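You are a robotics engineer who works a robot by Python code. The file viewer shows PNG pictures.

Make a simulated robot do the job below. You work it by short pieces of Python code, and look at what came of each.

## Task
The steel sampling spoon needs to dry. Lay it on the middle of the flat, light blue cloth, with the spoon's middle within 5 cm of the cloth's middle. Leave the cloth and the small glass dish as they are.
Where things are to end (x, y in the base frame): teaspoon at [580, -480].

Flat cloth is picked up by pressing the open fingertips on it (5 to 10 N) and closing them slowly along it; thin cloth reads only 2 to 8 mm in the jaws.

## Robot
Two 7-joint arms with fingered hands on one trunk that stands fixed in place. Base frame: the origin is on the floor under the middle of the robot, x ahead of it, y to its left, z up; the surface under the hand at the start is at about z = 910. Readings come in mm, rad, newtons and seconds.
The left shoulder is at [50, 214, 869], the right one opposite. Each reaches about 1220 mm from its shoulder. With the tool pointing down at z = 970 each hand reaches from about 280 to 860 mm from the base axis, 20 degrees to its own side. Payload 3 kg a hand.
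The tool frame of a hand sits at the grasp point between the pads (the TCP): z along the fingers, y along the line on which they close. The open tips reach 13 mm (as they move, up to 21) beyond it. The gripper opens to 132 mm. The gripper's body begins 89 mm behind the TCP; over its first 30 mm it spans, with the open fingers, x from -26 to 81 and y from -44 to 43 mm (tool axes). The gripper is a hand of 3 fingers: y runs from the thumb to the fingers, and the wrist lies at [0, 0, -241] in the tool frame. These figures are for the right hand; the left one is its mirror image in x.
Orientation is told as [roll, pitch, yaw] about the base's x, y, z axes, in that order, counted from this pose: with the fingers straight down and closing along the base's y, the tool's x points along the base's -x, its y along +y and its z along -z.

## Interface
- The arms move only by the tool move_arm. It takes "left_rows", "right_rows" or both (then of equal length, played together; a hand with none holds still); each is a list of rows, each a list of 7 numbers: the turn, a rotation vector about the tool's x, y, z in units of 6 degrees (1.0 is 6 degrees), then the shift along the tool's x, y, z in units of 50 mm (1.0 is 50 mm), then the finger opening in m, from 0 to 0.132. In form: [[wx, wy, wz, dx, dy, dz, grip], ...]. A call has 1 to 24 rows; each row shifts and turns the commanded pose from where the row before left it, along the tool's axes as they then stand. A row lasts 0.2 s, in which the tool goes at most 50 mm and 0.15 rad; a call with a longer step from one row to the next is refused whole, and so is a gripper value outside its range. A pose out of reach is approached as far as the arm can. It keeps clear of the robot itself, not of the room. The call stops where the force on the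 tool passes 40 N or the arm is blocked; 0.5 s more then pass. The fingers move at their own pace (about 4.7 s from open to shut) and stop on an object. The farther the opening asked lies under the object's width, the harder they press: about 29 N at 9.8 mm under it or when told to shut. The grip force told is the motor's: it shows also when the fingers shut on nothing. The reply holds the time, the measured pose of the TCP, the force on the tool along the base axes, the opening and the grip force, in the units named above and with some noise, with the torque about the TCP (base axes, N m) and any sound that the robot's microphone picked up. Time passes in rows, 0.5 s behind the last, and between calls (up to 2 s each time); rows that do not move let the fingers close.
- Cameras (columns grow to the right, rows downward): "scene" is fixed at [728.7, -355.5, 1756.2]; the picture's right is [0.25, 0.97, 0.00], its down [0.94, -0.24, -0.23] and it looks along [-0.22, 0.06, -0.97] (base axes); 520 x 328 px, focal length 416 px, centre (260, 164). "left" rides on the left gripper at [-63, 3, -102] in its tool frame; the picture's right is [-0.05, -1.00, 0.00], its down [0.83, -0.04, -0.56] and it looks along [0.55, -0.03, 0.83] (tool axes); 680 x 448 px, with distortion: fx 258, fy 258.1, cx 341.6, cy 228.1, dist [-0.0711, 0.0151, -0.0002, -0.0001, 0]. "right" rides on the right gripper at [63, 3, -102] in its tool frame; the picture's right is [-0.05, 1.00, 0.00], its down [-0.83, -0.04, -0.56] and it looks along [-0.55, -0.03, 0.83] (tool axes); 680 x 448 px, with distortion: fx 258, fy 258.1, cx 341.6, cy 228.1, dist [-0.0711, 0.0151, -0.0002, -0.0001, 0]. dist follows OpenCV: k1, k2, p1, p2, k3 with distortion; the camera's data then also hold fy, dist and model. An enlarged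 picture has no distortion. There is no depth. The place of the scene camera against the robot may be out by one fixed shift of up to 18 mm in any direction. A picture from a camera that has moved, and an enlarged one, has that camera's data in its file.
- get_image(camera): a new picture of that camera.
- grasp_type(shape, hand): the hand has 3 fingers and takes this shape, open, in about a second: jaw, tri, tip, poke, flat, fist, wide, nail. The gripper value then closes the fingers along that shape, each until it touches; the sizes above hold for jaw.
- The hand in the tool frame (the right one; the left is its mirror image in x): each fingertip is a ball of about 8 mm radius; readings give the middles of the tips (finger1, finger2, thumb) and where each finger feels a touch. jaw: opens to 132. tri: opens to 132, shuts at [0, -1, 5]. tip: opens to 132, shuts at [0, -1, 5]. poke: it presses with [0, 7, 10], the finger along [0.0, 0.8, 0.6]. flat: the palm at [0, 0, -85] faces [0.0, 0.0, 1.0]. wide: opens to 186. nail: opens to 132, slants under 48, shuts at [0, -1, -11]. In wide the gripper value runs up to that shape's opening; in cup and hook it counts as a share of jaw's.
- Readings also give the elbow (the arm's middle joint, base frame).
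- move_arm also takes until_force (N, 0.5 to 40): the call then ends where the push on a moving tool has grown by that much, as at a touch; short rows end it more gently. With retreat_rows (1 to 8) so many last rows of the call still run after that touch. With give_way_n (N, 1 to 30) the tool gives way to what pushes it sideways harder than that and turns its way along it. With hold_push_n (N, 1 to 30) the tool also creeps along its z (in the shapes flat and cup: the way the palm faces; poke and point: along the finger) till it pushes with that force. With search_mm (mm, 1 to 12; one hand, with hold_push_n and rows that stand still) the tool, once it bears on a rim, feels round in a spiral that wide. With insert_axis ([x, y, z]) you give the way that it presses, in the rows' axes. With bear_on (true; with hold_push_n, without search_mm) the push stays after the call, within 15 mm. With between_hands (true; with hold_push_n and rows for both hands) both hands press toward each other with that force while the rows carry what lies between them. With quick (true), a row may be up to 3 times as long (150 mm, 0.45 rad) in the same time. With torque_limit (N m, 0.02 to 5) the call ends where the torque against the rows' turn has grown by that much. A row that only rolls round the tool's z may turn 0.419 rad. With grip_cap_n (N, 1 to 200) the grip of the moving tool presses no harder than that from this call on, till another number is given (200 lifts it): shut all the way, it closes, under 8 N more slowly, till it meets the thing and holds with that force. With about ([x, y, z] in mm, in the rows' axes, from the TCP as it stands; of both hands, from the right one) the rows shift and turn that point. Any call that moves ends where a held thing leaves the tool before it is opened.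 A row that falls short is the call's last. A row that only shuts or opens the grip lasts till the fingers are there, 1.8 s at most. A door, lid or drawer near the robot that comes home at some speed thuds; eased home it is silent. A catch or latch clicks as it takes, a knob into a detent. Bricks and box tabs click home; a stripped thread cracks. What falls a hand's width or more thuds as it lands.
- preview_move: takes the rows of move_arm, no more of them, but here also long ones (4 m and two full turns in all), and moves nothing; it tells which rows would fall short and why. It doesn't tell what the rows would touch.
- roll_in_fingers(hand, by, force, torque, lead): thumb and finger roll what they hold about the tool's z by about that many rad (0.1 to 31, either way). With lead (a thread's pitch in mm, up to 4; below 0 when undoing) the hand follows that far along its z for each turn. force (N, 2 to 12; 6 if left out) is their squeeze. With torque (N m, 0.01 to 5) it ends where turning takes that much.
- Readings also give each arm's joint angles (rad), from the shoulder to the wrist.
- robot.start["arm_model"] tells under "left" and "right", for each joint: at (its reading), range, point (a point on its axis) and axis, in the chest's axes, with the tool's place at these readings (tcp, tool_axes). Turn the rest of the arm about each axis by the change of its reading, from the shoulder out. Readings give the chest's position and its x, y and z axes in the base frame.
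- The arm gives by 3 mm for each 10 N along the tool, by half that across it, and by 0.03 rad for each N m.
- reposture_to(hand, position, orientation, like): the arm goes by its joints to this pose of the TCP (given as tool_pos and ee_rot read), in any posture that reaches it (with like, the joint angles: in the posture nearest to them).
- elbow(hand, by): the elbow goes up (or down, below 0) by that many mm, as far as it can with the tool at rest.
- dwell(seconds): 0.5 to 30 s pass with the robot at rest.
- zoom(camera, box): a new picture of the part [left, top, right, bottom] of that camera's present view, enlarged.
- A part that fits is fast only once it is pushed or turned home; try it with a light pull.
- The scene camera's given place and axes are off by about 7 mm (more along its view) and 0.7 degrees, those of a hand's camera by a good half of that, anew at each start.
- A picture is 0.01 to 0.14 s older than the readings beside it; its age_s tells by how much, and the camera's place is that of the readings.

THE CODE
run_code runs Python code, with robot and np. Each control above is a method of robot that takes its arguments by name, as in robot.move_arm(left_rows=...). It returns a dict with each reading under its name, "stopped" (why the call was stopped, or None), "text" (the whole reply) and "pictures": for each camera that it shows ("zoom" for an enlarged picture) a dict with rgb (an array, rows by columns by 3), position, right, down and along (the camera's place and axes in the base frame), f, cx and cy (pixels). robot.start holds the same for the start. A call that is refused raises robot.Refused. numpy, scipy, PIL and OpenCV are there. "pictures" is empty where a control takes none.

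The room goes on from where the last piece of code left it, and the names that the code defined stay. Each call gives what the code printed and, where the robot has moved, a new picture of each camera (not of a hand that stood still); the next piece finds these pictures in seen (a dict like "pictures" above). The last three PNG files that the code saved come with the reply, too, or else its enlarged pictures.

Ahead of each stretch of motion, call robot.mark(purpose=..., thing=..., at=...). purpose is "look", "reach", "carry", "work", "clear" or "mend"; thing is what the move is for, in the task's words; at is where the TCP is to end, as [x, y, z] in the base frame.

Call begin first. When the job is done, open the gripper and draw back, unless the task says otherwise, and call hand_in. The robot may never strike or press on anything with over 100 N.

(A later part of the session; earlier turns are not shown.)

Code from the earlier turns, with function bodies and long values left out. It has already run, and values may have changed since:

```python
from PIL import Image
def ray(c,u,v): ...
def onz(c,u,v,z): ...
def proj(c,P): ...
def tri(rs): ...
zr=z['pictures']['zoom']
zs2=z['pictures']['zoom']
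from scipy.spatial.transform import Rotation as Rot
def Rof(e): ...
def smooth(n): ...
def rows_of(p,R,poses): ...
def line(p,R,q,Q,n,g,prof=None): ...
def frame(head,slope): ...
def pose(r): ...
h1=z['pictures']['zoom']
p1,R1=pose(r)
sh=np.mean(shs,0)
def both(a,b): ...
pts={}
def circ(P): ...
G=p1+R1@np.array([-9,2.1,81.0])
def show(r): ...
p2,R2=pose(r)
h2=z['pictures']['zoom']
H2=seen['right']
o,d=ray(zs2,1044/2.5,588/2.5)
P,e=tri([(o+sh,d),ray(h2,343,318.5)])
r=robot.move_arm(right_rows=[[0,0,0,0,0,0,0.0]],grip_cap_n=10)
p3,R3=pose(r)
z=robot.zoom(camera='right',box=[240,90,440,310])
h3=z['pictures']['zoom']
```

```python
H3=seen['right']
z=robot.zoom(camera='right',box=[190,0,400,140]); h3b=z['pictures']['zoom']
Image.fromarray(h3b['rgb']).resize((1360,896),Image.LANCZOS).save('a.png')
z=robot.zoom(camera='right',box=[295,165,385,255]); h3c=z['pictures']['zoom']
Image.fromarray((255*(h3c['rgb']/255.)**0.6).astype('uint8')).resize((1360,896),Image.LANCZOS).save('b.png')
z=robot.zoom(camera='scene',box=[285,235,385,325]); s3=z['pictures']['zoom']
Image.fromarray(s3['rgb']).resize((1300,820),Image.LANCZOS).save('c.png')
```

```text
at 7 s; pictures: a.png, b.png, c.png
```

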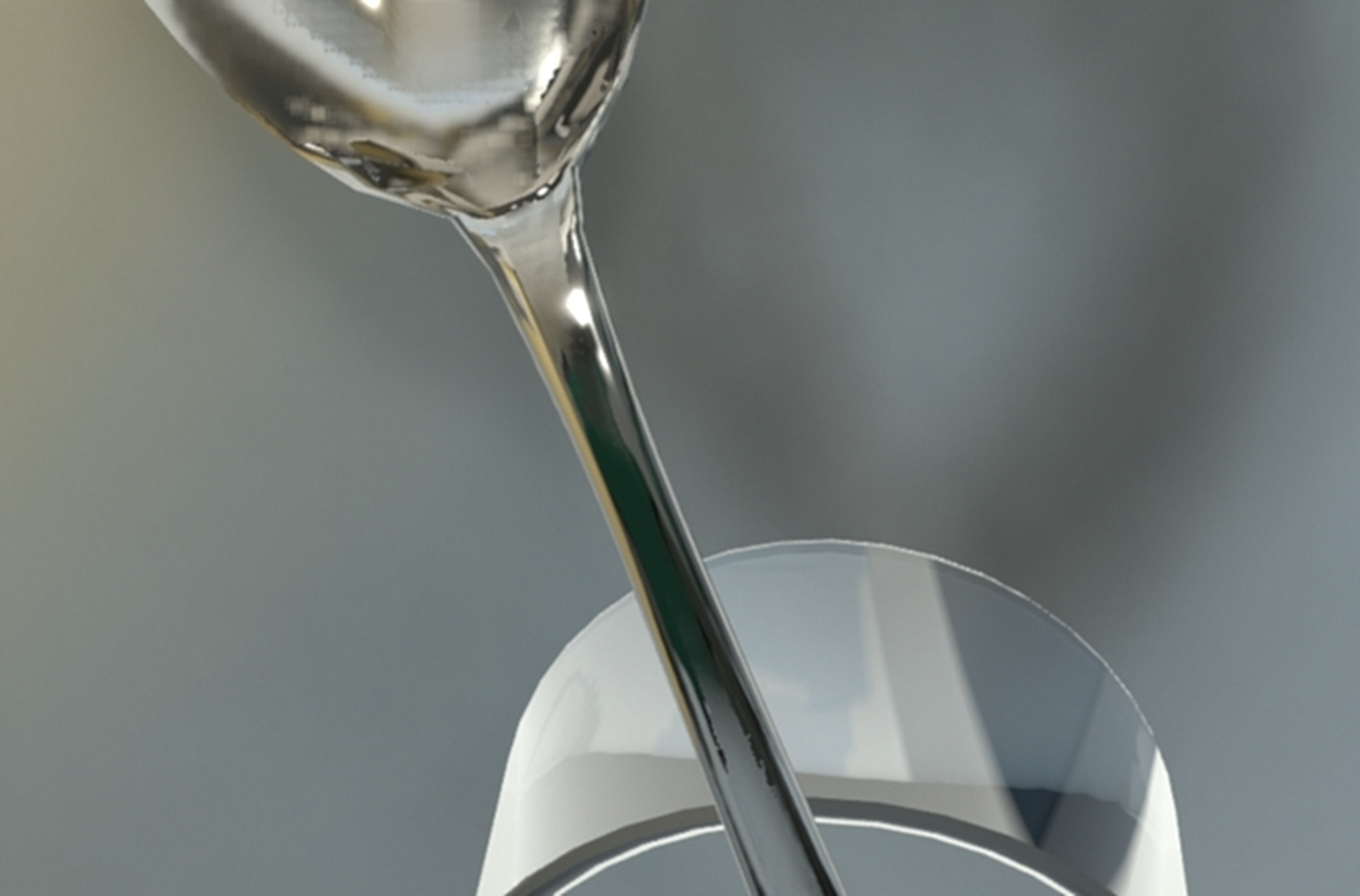

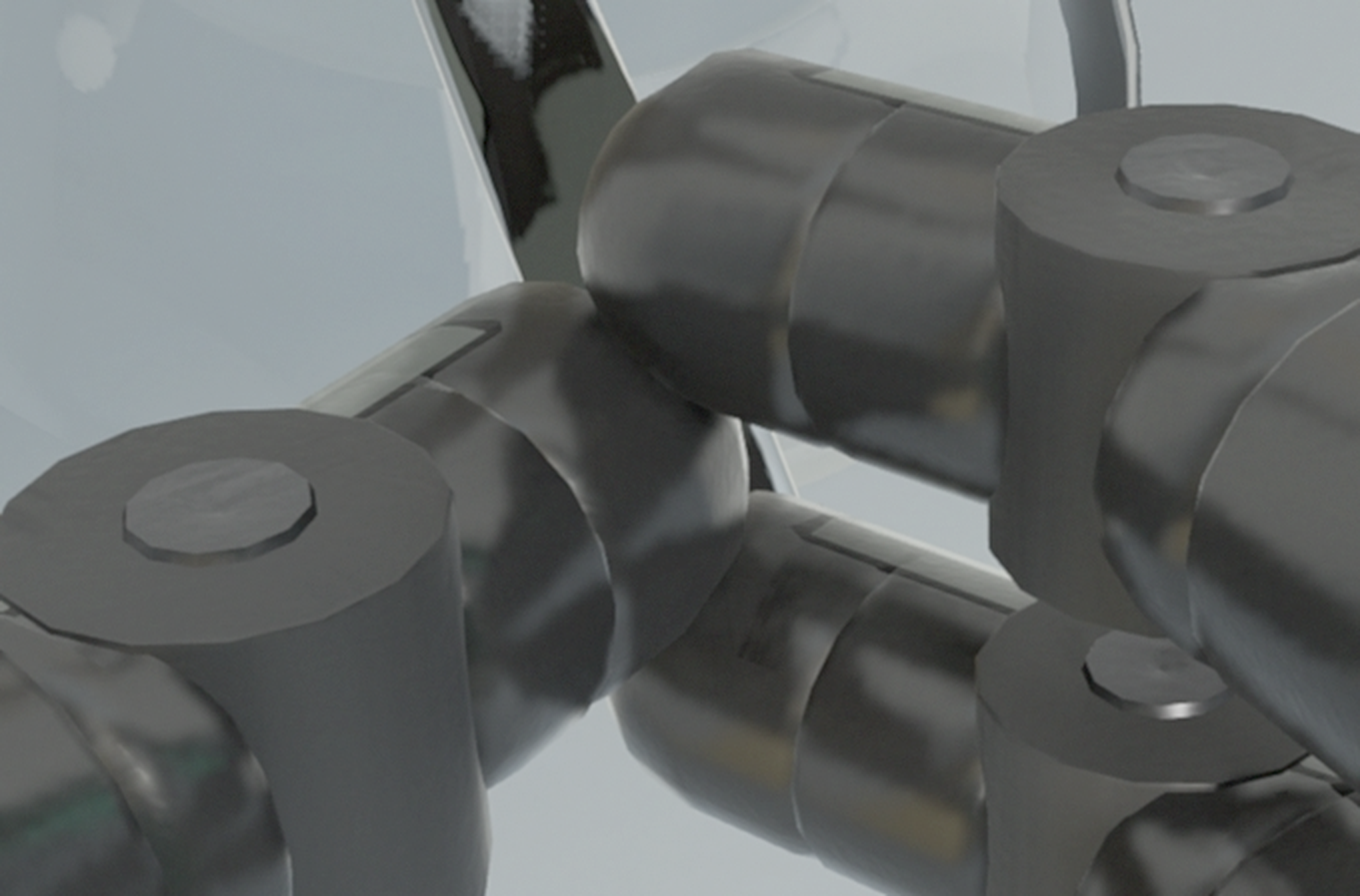

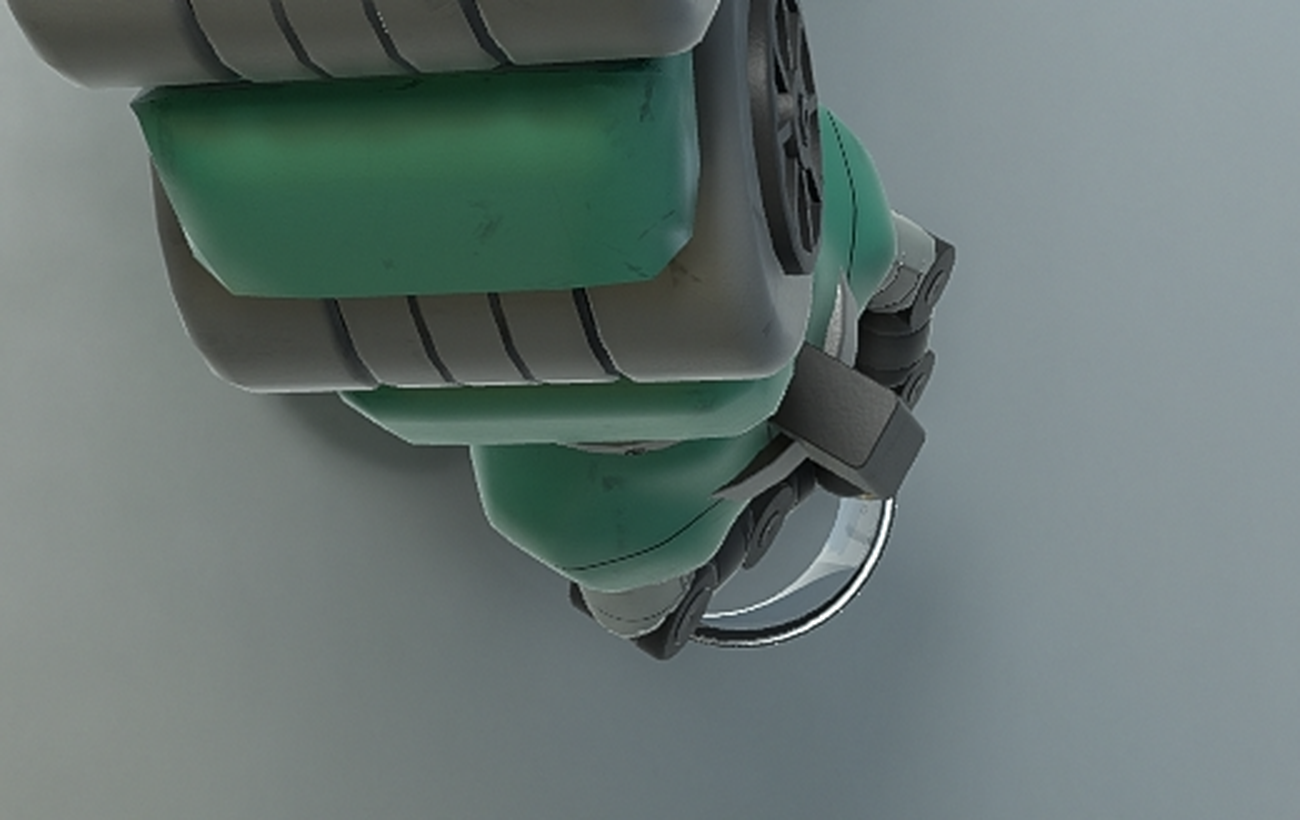

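```python
robot.mark(purpose='mend',thing='steel sampling spoon',at=p3.tolist())
r=robot.move_arm(right_rows=[[0,0,0,0,0,0,g] for g in (0.012,0.012,0.015,0.018,0.022,0.022)])
show(r)
p4,R4=pose(r)
z=robot.zoom(camera='right',box=[240,90,440,310]); h4=z['pictures']['zoom']
Image.fromarray(h4['rgb']).resize((1360,896),Image.LANCZOS).save('a.png')
z=robot.zoom(camera='right',box=[190,0,400,140]); h4b=z['pictures']['zoom']
Image.fromarray(h4b['rgb']).resize((1360,896),Image.LANCZOS).save('b.png')
z=robot.zoom(camera='scene',box=[285,235,385,325]); s4=z['pictures']['zoom']
Image.fromarray(s4['rgb']).resize((1300,820),Image.LANCZOS).save('c.png')
```

```text
stopped None
clock: 9.3
right_tool_pos: [812.6, -221.5, 966.1]
right_ee_rot: [0.001, -0.436, 0.753]
right_force: [-0.6, 0.2, -1.0]
right_mean force: [-0.1, -0.07, 0.09]
right_ft_torque: [0.02, -0.02, -0.01]
right_opening: 23.5
right_grip_force: 0.2
right_shape: jaw
right_fingertips: [[11.9, 19.8, 4.7], [-12.0, 18.4, 4.5], [-0.6, -20.1, 3.6]]
right_joint angles: [0.059, 0.278, 0.07, 0.227, 0.278, 0.38, -2.585]
right_elbow: [490.9, -282.7, 1305.8]
right joints allow a turn about the tool's z of: [5.585, -0.349]
at 9 s; pictures: scene, right, a.png, b.png, c.png
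```

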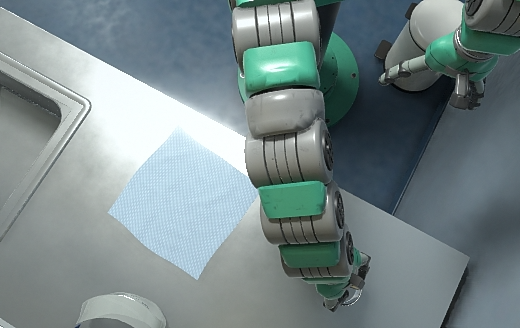

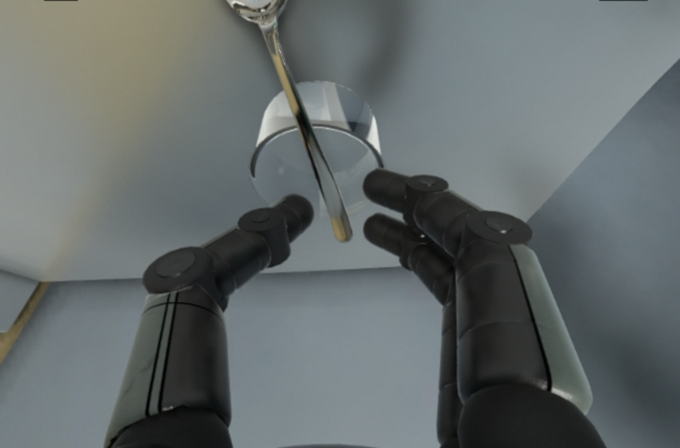

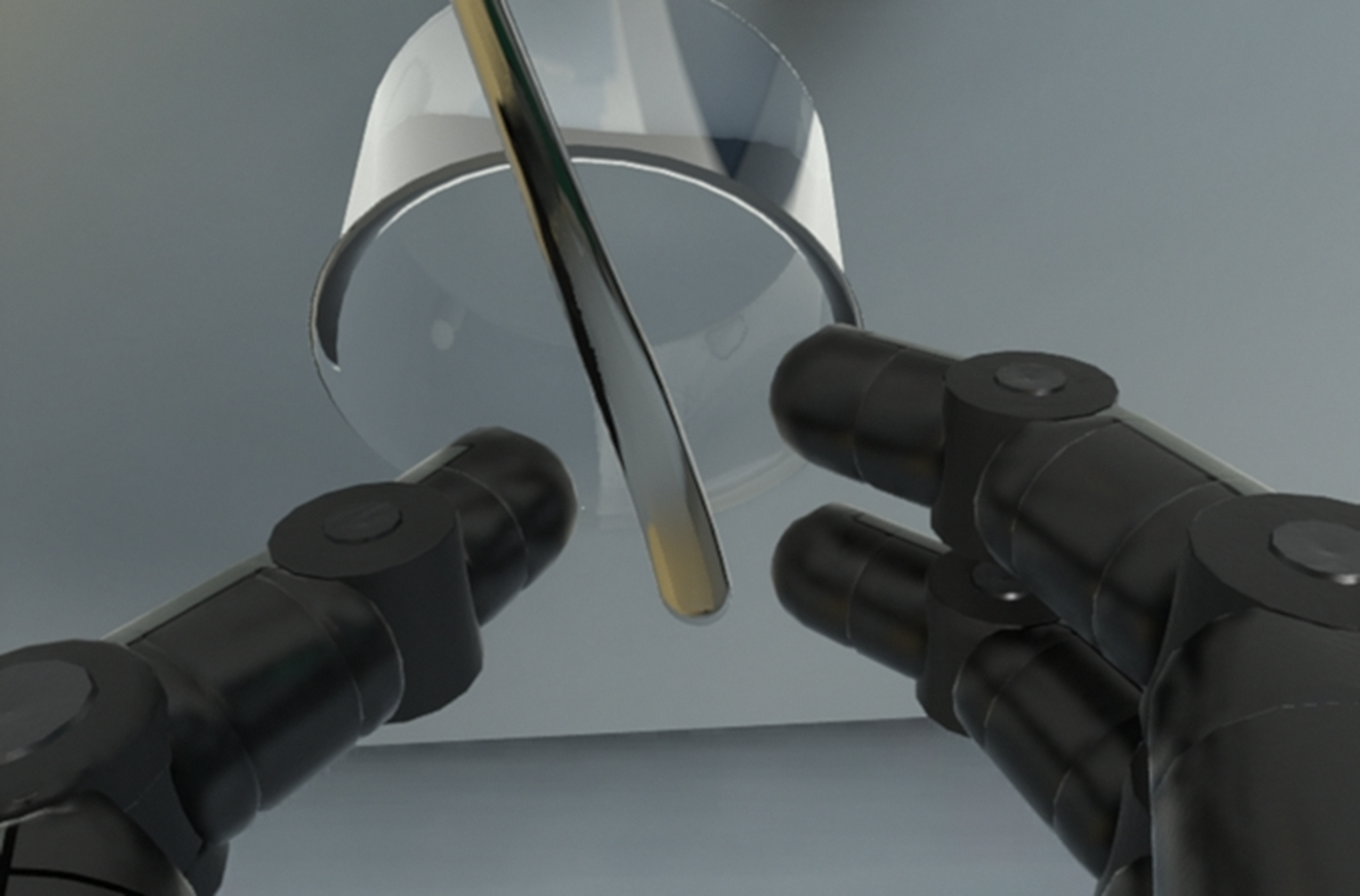

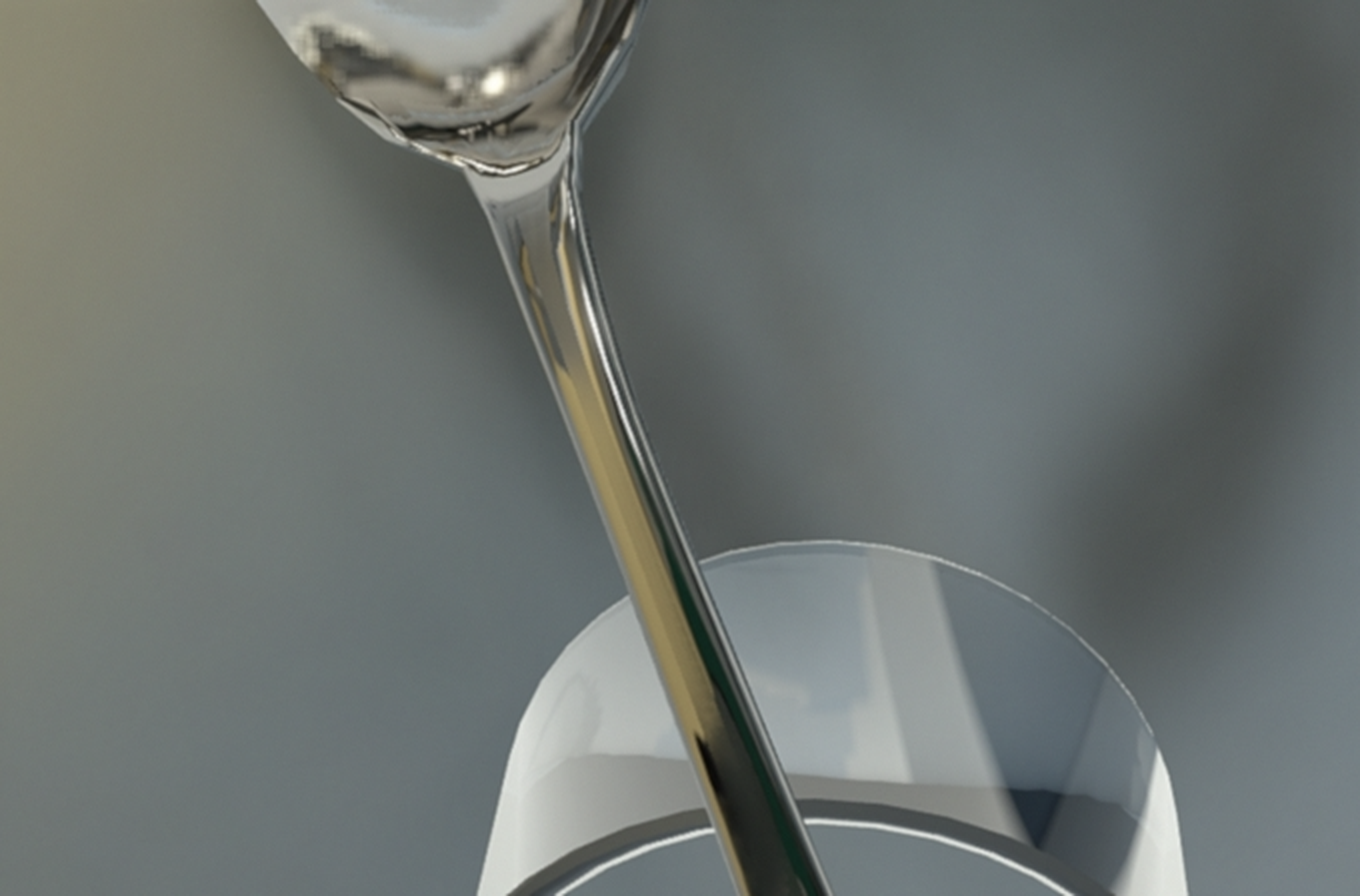

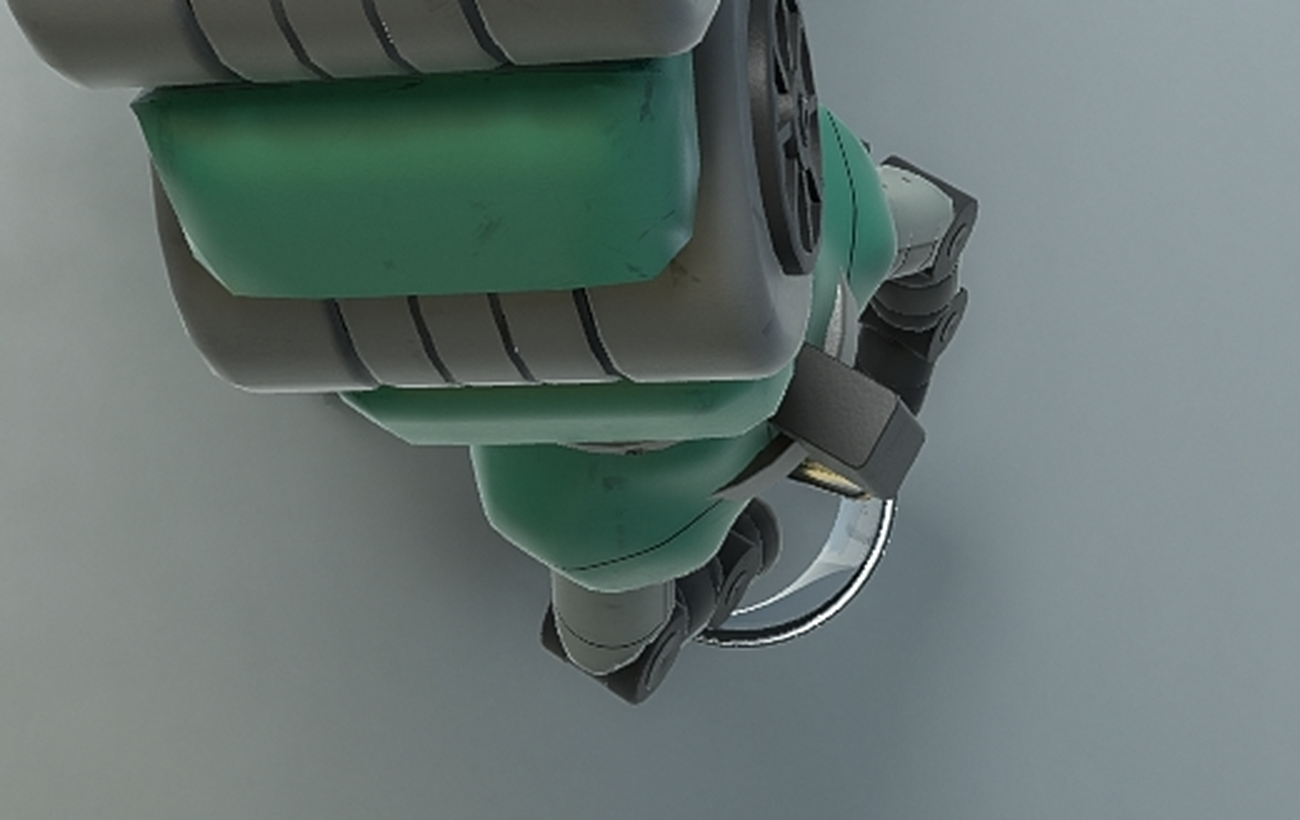

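```python
n=np.array([-np.sin(np.radians(43.5)),np.cos(np.radians(43.5)),0])
o,d=ray(zr,333,246); E=o+d*((pts['end']-o)@d)
for u,v in [(333,246),(320,242),(300,234),(279,226)]:
    o,d=ray(zr,u,v); P=o+d*((E-o)@n)/(d@n); print(R2.T@(P-E))
def crop(c,box,k,g=1):
    im=Image.fromarray((255*(c['rgb']/255.)**g).astype('uint8')).crop(box); return im.resize((im.width*k,im.height*k),Image.BICUBIC)
crop(zr,(255,200,355,270),12,0.8).save('a.png')
# rectified strips of the handle on the plane of the chord, from three views
from scipy.ndimage import map_coordinates
xs=np.arange(-28,80,0.08); ys=np.arange(-9,9,0.08)
def strip(c,off):
    X,Y=np.meshgrid(xs,ys); Z=2+(39.6-X)*(4.3/61.5)
    P=p2+np.stack([X,Y,Z],-1)@R2.T-off-c['position']
    u=c['cx']+c['f']*(P@c['right'])/(P@c['along']); v=c['cy']+c['f']*(P@c['down'])/(P@c['along'])
    return np.stack([map_coordinates(c['rgb'][...,k].astype(float),[v-.5,u-.5],order=3) for k in range(3)],-1).clip(0,255).astype('uint8')
st=[strip(zs2,sh),strip(h1,0),strip(h2,0)]
Image.fromarray(np.vstack(st)).save('b.png')
z=robot.zoom(camera='right',box=[270,110,390,250]); h4c=z['pictures']['zoom']
Image.fromarray(h4c['rgb']).resize((1360,896),Image.LANCZOS).save('c.png')
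```

```text
[-0. -0. -0.]
[ 4.5 -0.  -1.5]
[10.7 -0.1 -2. ]
[17.4 -0.1 -2.9]
at 9 s; pictures: a.png, b.png, c.png
```

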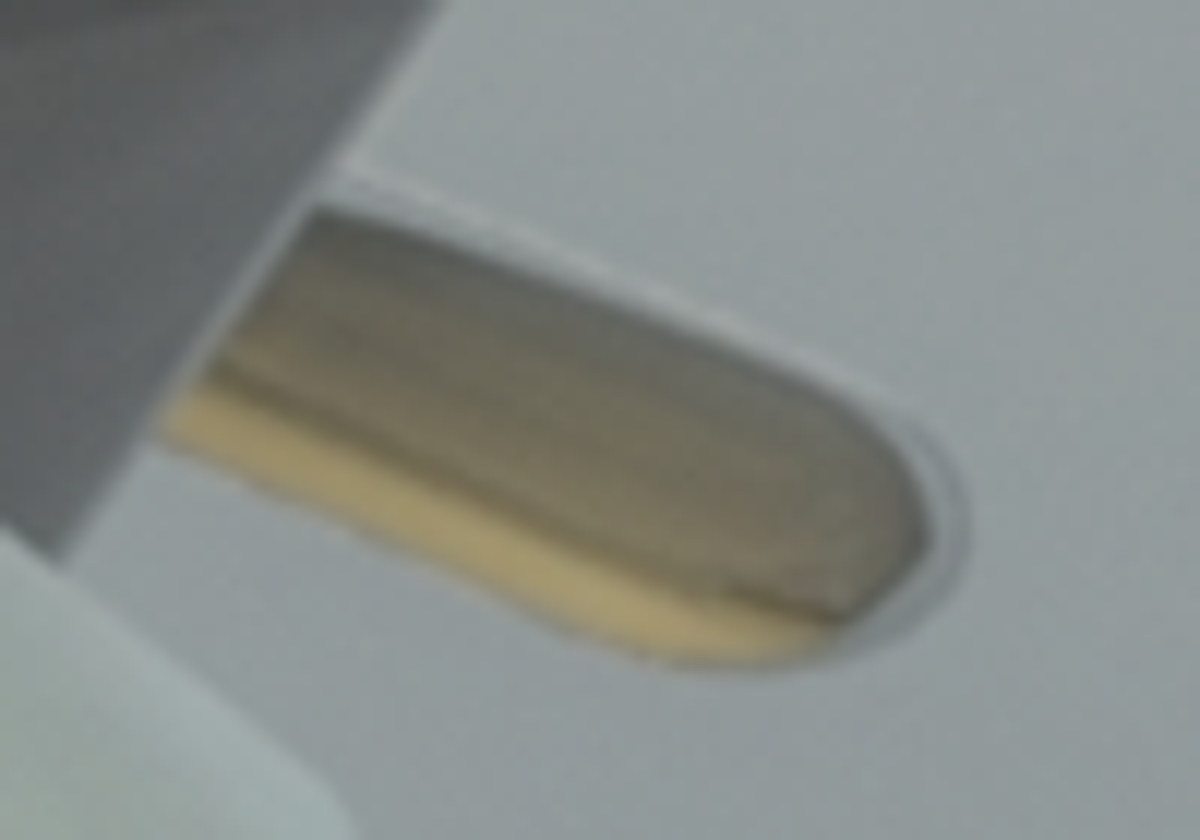

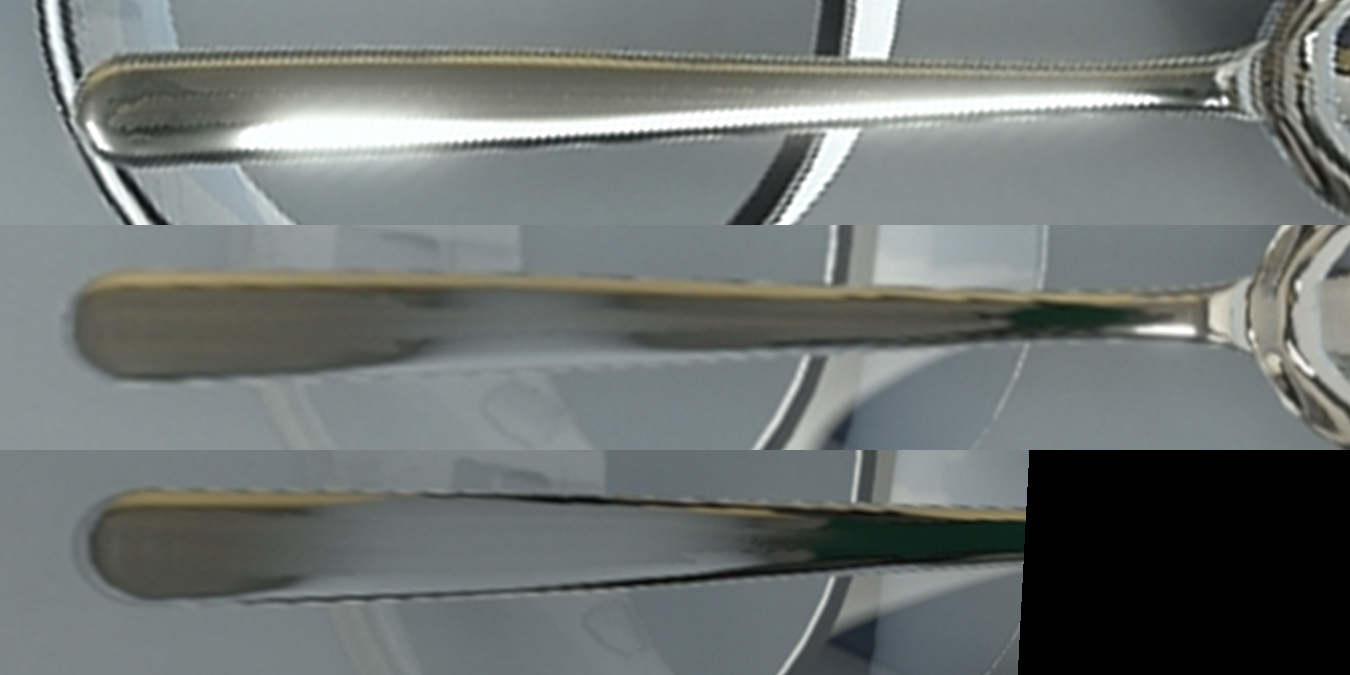

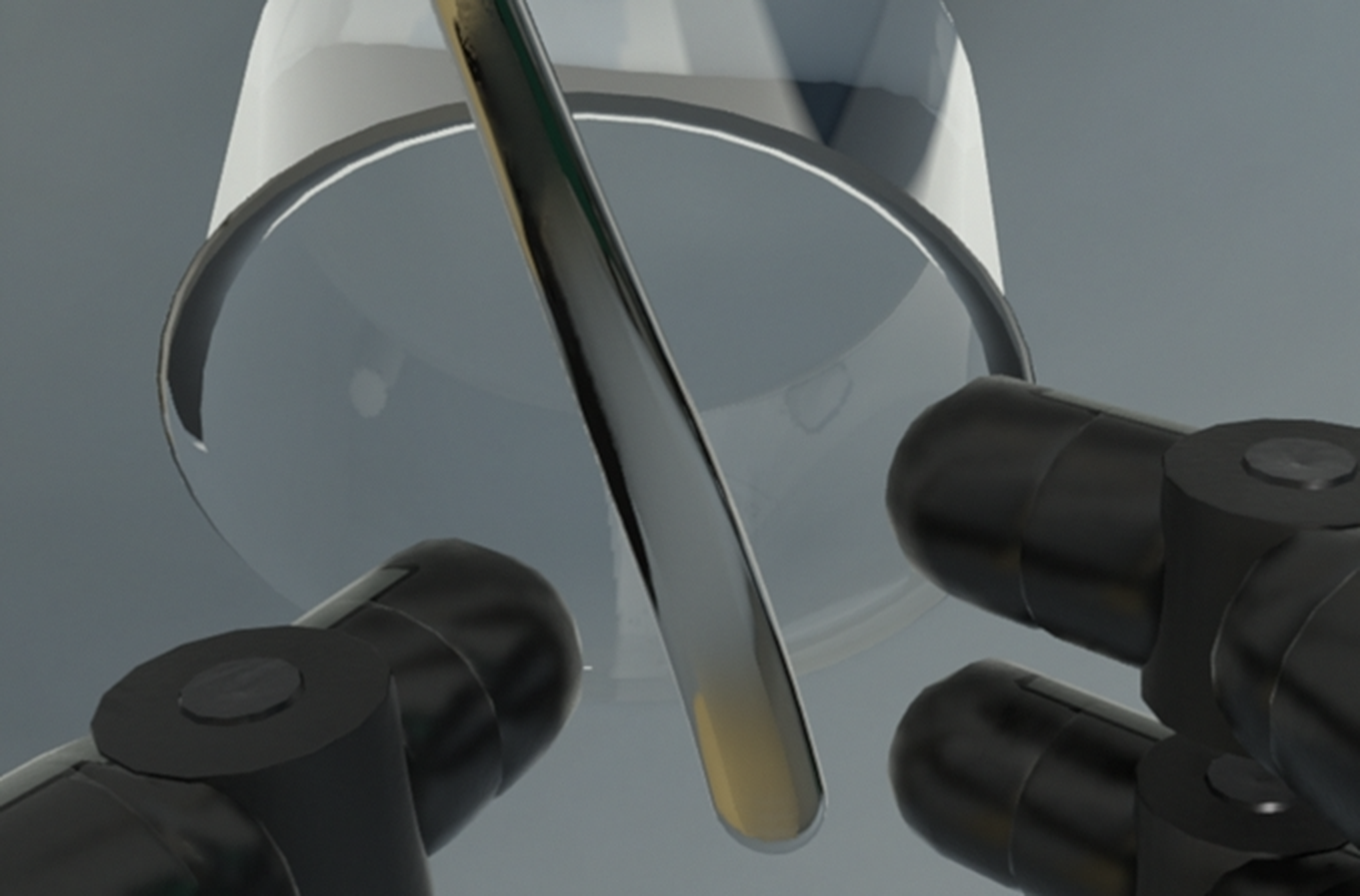

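```python
cl=[(478,0),(518,105),(553,200),(592,300),(633.5,400),(673.5,500),(711,600),(740,700),(764,780),(785,850)]
Prim=onz(h4c,518/2,105/2,947.3); Pend=onz(h4c,785/2,850/2,969.0)
dv=Pend-Prim; head=np.arctan2(dv[1],dv[0]); print(np.degrees(head),np.linalg.norm(dv),Prim,Pend)
print('old',np.linalg.norm(onz(h2,648/2,153/2,947.3)-onz(h2,343,318.5,969.3)), np.linalg.norm(onz(h2,648/2,153/2,947.3)-onz(H2,323,21,936)), 'new neck',np.linalg.norm(Prim-onz(h4b,260,80,936)))
n=np.array([-np.sin(head),np.cos(head),0]); RN=frame(head,np.radians(25))
for u,v in cl:
    o,d=ray(h4c,u/2,v/2); P=o+d*((Prim-o)@n)/(d@n); print(P,RN.T@(P-Prim))
for u,v in [(662,570),(590,380),(545,250),(520,155)]:
    o,d=ray(h4b,u/2,v/2); P=o+d*((Prim-o)@n)/(d@n); print(P,RN.T@(P-Prim))
print('end in scene',proj(s4,Pend-sh)*2.5)
# strip on the chord plane, stretched across
xs=np.arange(-12,68,0.06); ys=np.arange(-8,8,0.025)
X,Y=np.meshgrid(xs,ys); e=dv/np.linalg.norm(dv); c=h4c
P=Prim+X[...,None]*e+Y[...,None]*n-c['position']
u=c['cx']+c['f']*(P@c['right'])/(P@c['along']); v=c['cy']+c['f']*(P@c['down'])/(P@c['along'])
im=np.stack([map_coordinates(c['rgb'][...,k].astype(float),[v-.5,u-.5],order=3) for k in range(3)],-1)
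Image.fromarray(((im-115)*2.5+128).clip(0,255).astype('uint8')).save('a.png')
z=robot.zoom(camera='scene',box=[335,275,375,300]); s4b=z['pictures']['zoom']
Image.fromarray(s4b['rgb']).resize((1300,820),Image.LANCZOS).save('b.png'); print(proj(s4b,Pend-sh)*2.5, s4b['f'])
```

```text
56.85407394433127 62.09885754766627 [ 794.1 -256.   947.3] [ 825.9 -207.3  969. ]
old 62.6908987206162 33.05670025492573 new neck 34.26630735351118
[ 790.8 -261.   945.5] [ 6.2  0.  -1. ]
[ 794.1 -256.   947.3] [-0. -0. -0.]
[ 797.3 -251.2  949.2] [-6.   0.   0.7]
[ 801.  -245.4  951.1] [-13.    0.    1.9]
[ 805.4 -238.7  952.6] [-21.   -0.    3.9]
[ 810.1 -231.4  954.6] [-29.7  -0.    5.7]
[ 815.  -223.9  957.3] [-38.9   0.    7.1]
[ 819.1 -217.7  961.9] [-47.6   0.    6.1]
[ 822.7 -212.3  965.6] [-55.    0.    5.5]
[ 825.9 -207.3  969. ] [-61.9   0.    4.9]
[ 786.3 -267.9  943. ] [14.7  0.  -2.1]
[ 781.2 -275.7  940.2] [24.4  0.  -3.5]
[ 778.3 -280.3  937.8] [30.3 -0.  -3.6]
[ 776.5 -283.   934.9] [34.5 -0.  -2.4]
end in scene [877.7 489.4]
[812.1 450. ] 5409.9
at 9 s; pictures: a.png, b.png
```

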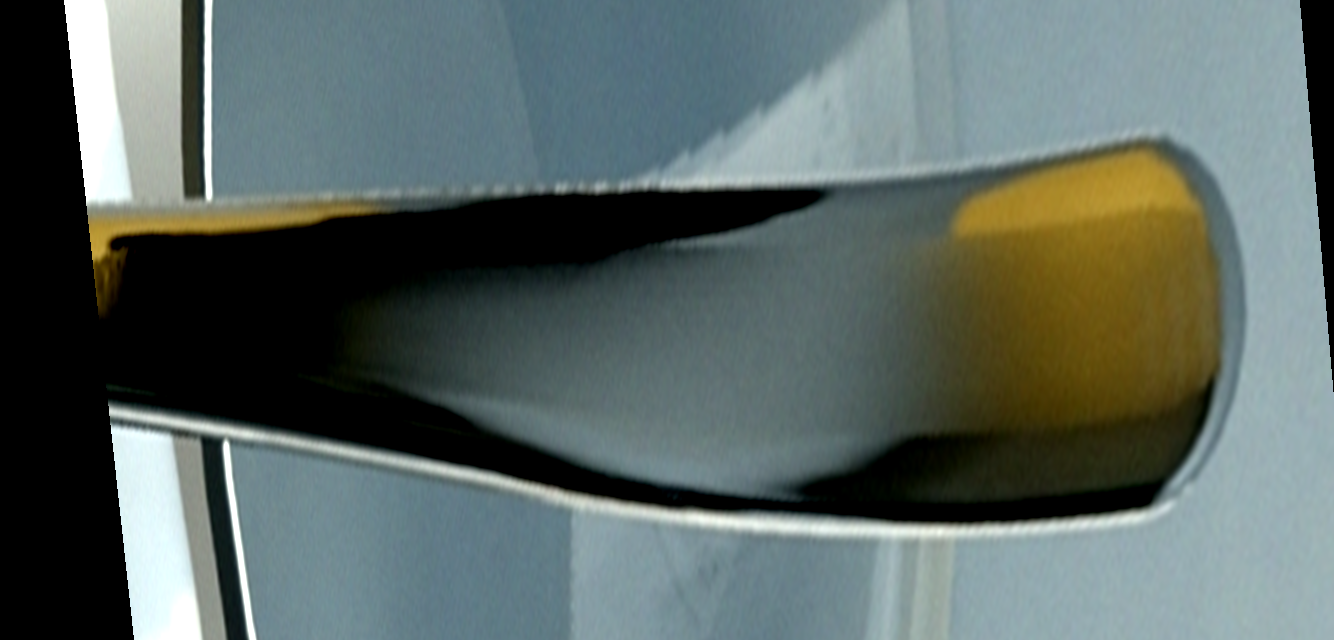

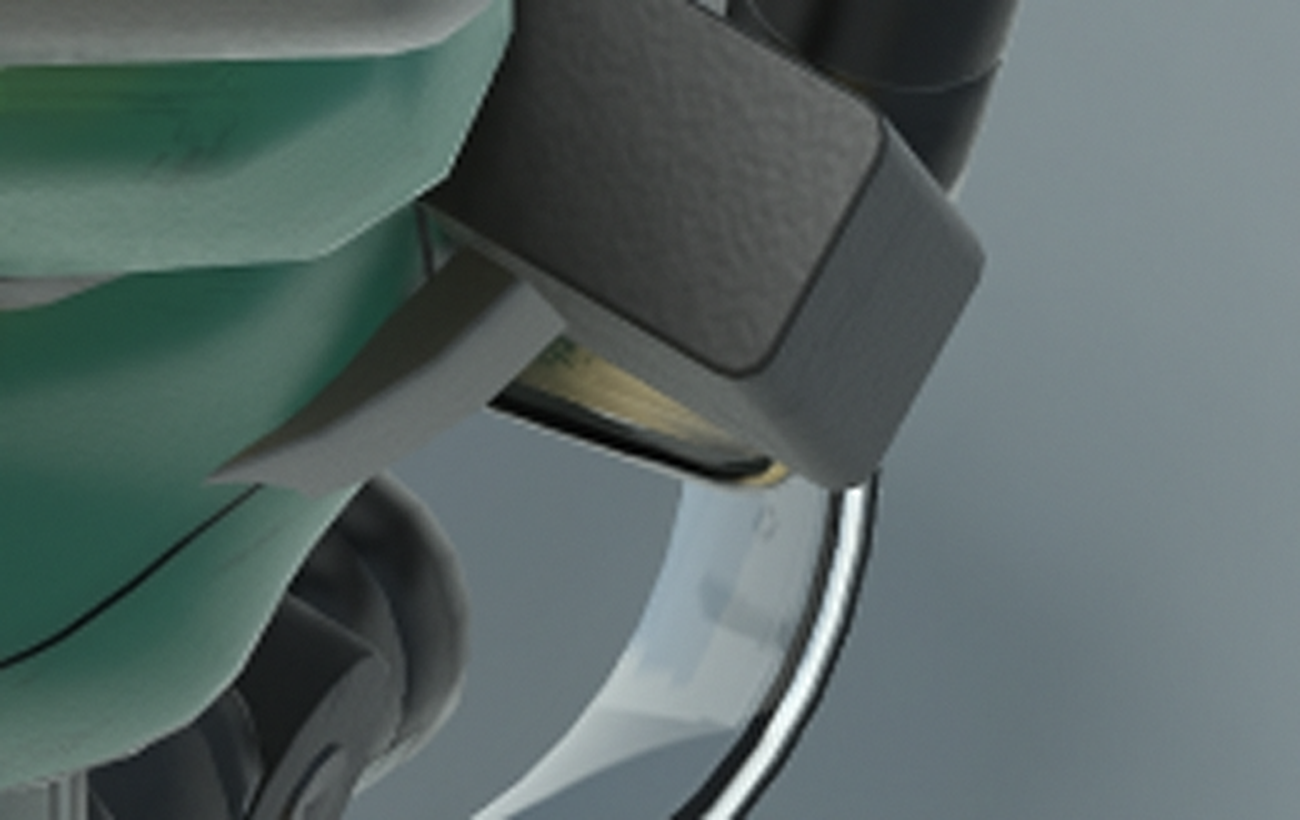

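```python
RG2=frame(head,np.radians(22.5))
cand=[RG2@Rot.from_rotvec([s*np.radians(5),0,0]).as_matrix() for s in (1,-1)]
RG2=max(cand,key=lambda R:R[2,1])
C=Prim+RN@np.array([-36.5,1.1,6.5])
G2=C-RG2@np.array([0,0,4.2])
print(G2,R4.T@(G2-p4),np.degrees(Rot.from_matrix(R4.T@RG2).as_rotvec()))
def clear(p,R,t):
    P=p+R@np.array(t); rr=np.hypot(P[0]-819,P[1]+230.3); return P,round(np.hypot(rr-32.3,P[2]-944)-1.2-8,1)
print('at the touch',clear(p2,R2,[12,20.1,4.7]))
for t in ([12,17,4.6],[12,12.3,4.6],[-12,17,4.6],[0,-18,3.8]): print(clear(G2,RG2,t))
rows=rows_of(p4,R4,line(p4,R4,G2,RG2,4,0.018))
print(robot.preview_move(right_rows=rows)['text'])
```

```text
[ 812.2 -226.9  960.7] [ 5.9 -3.7  3.2] [-10.4   3.  -12.4]
at the touch (array([ 792.6, -212.8,  956.6]), np.float64(3.4))
(array([ 792.3, -225.7,  953.2]), np.float64(1.4))
(array([ 796.3, -228.2,  952.9]), np.float64(3.8))
(array([ 804.4, -207.2,  962.4]), np.float64(9.9))
(array([ 828.1, -234.8,  955.8]), np.float64(15.9))
every row is in reach
right fingertips at the last pose, as now bent (base frame): [[791.0, -223.0, 953.0], [803.0, -205.0, 962.0], [830.0, -235.0, 956.0]]
at 9 s; pictures: scene
```

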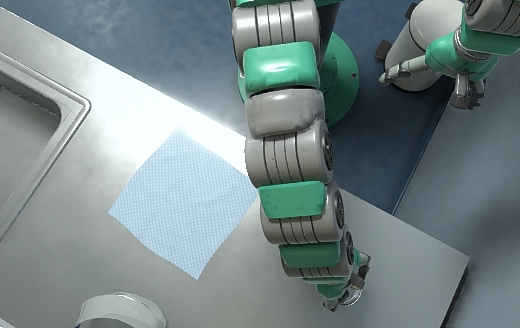

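```python
RG2=frame(head,np.radians(25))
RG2=max([RG2@Rot.from_rotvec([s*np.radians(4.5),0,0]).as_matrix() for s in (1,-1)],key=lambda R:R[2,1])
C=Prim+RN@np.array([-41,1.0,6.3])
G2=C-RG2@np.array([0,0,4.2])
for t in ([12,17,4.6],[12,12.3,4.6]): print(clear(G2,RG2,t))
rows=rows_of(p4,R4,line(p4,R4,G2,RG2,5,0.017))
robot.mark(purpose='mend',thing='steel sampling spoon',at=G2.tolist())
r=robot.move_arm(right_rows=rows); show(r)
p5,R5=pose(r); print(G2, R5.T@(G2-p5))
z=robot.zoom(camera='right',box=[270,110,390,250]); h5=z['pictures']['zoom']
Image.fromarray(h5['rgb']).resize((1360,896),Image.LANCZOS).save('a.png')
z=robot.zoom(camera='scene',box=[320,265,380,310]); s5=z['pictures']['zoom']
Image.fromarray(s5['rgb']).resize((1300,820),Image.LANCZOS).save('b.png')
print(proj(h5,Pend)*2,proj(h5,Prim)*2,proj(s5,Pend-sh)*2.5)
for t in r['right_fingertips']: print(proj(h5,p5+R5@np.array(t))*2,proj(s5,p5+R5@np.array(t)-sh)*2.5)
```

```text
(array([ 794.7, -222.3,  954.7]), np.float64(3.4))
(array([ 798.7, -224.7,  954.4]), np.float64(6.1))
stopped None
clock: 10.8
right_tool_pos: [813.0, -222.5, 964.1]
right_ee_rot: [0.076, -0.436, 0.995]
right_force: [0.2, -0.1, -0.4]
right_ft_torque: [-0.01, -0.03, -0.05]
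right_opening: 16.1
right_grip_force: 0.0
right_shape: jaw
right_fingertips: [[11.7, 15.0, 5.1], [-12.2, 16.2, 4.9], [0.1, -17.4, 4.1]]
right_joint angles: [0.045, 0.337, 0.105, 0.131, 0.326, 0.506, -2.815]
right_elbow: [522.4, -304.0, 1266.9]
right joints allow a turn about the tool's z of: [5.76, -0.175]
[ 814.4 -223.8  962.7] [ 0.9 -1.9  1. ]
[748.7 894.8] [699.6 109.5] [832.  432.3]
[974.9 522.5] [575.9 157.6]
[983.5 797.9] [806.  219.4]
[540.8 689.7] [601.9 510.3]
at 11 s; pictures: scene, right, a.png, b.png
```

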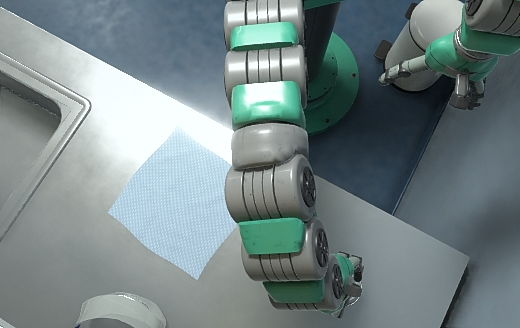

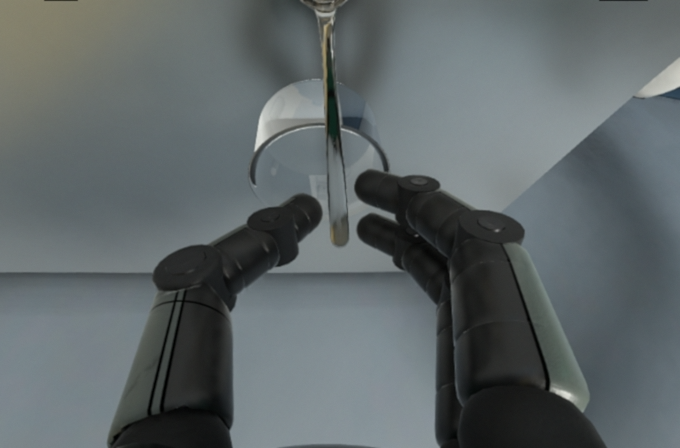

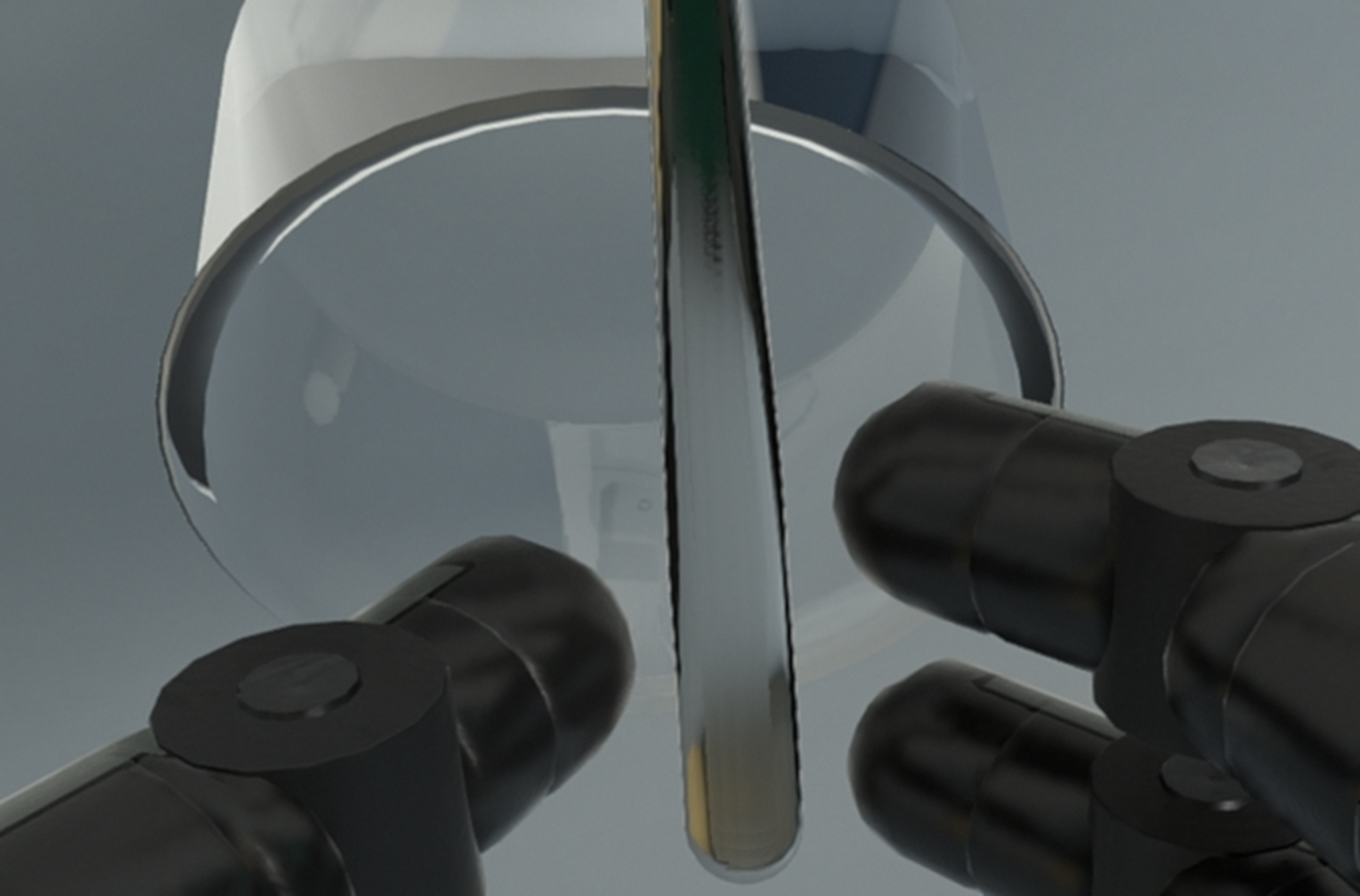

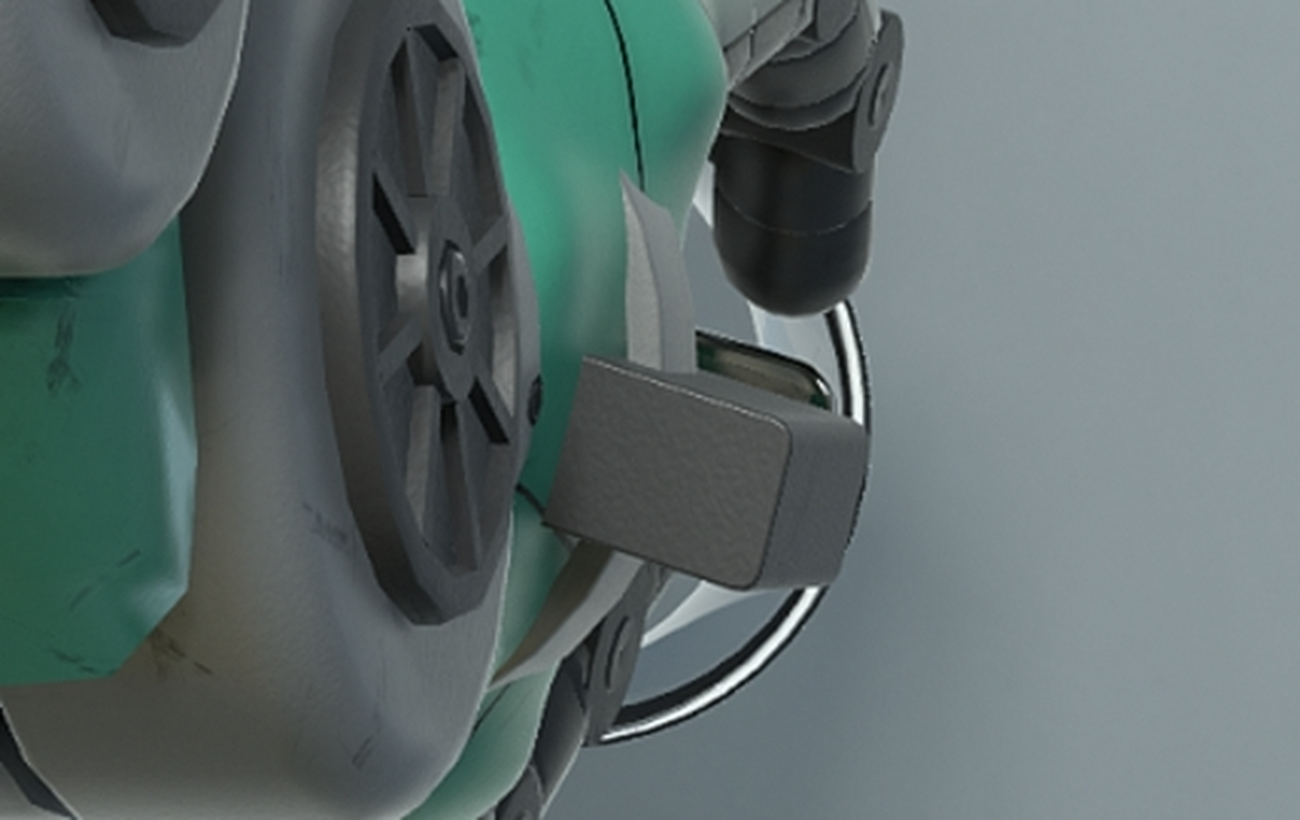

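```python
def two(a,b):
    o,d=ray(s5,a[0]/2.5,a[1]/2.5); P,e=tri([(o+sh,d),ray(h5,b[0]/2,b[1]/2)]); return R5.T@(P-p5),round(e[0],2)
print('finger2',two((793,238),(953,765)))
print('end',two((828,424),(746,882)))
print('model end',R5.T@(Pend-p5))
rim5=[(155,400),(195,277),(330,163),(480,104),(620,86),(850,131),(990,222),(1063,380),(215,560)]
for zz in (944,946,948): print(zz,circ([onz(h5,u/2,v/2,zz) for u,v in rim5]))
for s,zz in [(-29,5.6),(-41,6.9),(-53,5.7)]: print(R5.T@(Prim+RN@np.array([s,0,zz])-p5))
print('stereo',R5.T@(tri([ray(h5,373,441),ray(h4c,785/2,425)])[0]-p5))
```

```text
finger2 (array([-10.8,  14. ,   7.7]), np.float64(0.06))
end (array([-19.3,  -2.6,   4.5]), np.float64(0.39))
model end [-20.   -2.8   3.7]
944 (array([ 818.7, -231.2]), np.float64(33.79559802595293))
946 (array([ 817.4, -233. ]), np.float64(32.99664771800106))
948 (array([ 816.1, -234.8]), np.float64(32.19769741001097))
[12.9 -2.8  4.4]
[ 0.9 -2.9  5.7]
[-11.1  -2.9   4.5]
stereo [-20.2  -3.1   4.8]
at 11 s; pictures: none, as the robot has not moved
```

```python
robot.mark(purpose='mend',thing='steel sampling spoon',at=p5.tolist())
r=robot.move_arm(right_rows=[[0,0,0,0,0,0,0.0]],grip_cap_n=5)
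show(r)
p6,R6=pose(r)
z=robot.zoom(camera='right',box=[270,110,390,250]); h6=z['pictures']['zoom']
Image.fromarray(h6['rgb']).resize((1360,896),Image.LANCZOS).save('a.png')
```

```text
stopped None
clock: 12.0
right_tool_pos: [814.7, -221.2, 963.5]
right_ee_rot: [0.078, -0.436, 0.995]
right_force: [0.5, 0.3, 0.1]
right_mean force: [-0.42, 0.0, -0.06]
right_ft_torque: [0.0, -0.02, -0.01]
right_opening: 5.4
right_grip_force: 5.0
right_shape: jaw
right_fingertips: [[11.9, 11.2, 4.9], [-12.1, 10.3, 4.2], [0.2, -11.0, 4.1]]
right_touch: [[11.1, 5.3, 1.7], [-11.1, 5.3, 2.5], [-0.4, -4.1, 4.0]]
right_joint angles: [0.045, 0.337, 0.105, 0.133, 0.326, 0.506, -2.815]
right_elbow: [522.4, -304.0, 1266.9]
right joints allow a turn about the tool's z of: [5.76, -0.175]
at 12 s; pictures: scene, right, a.png
```

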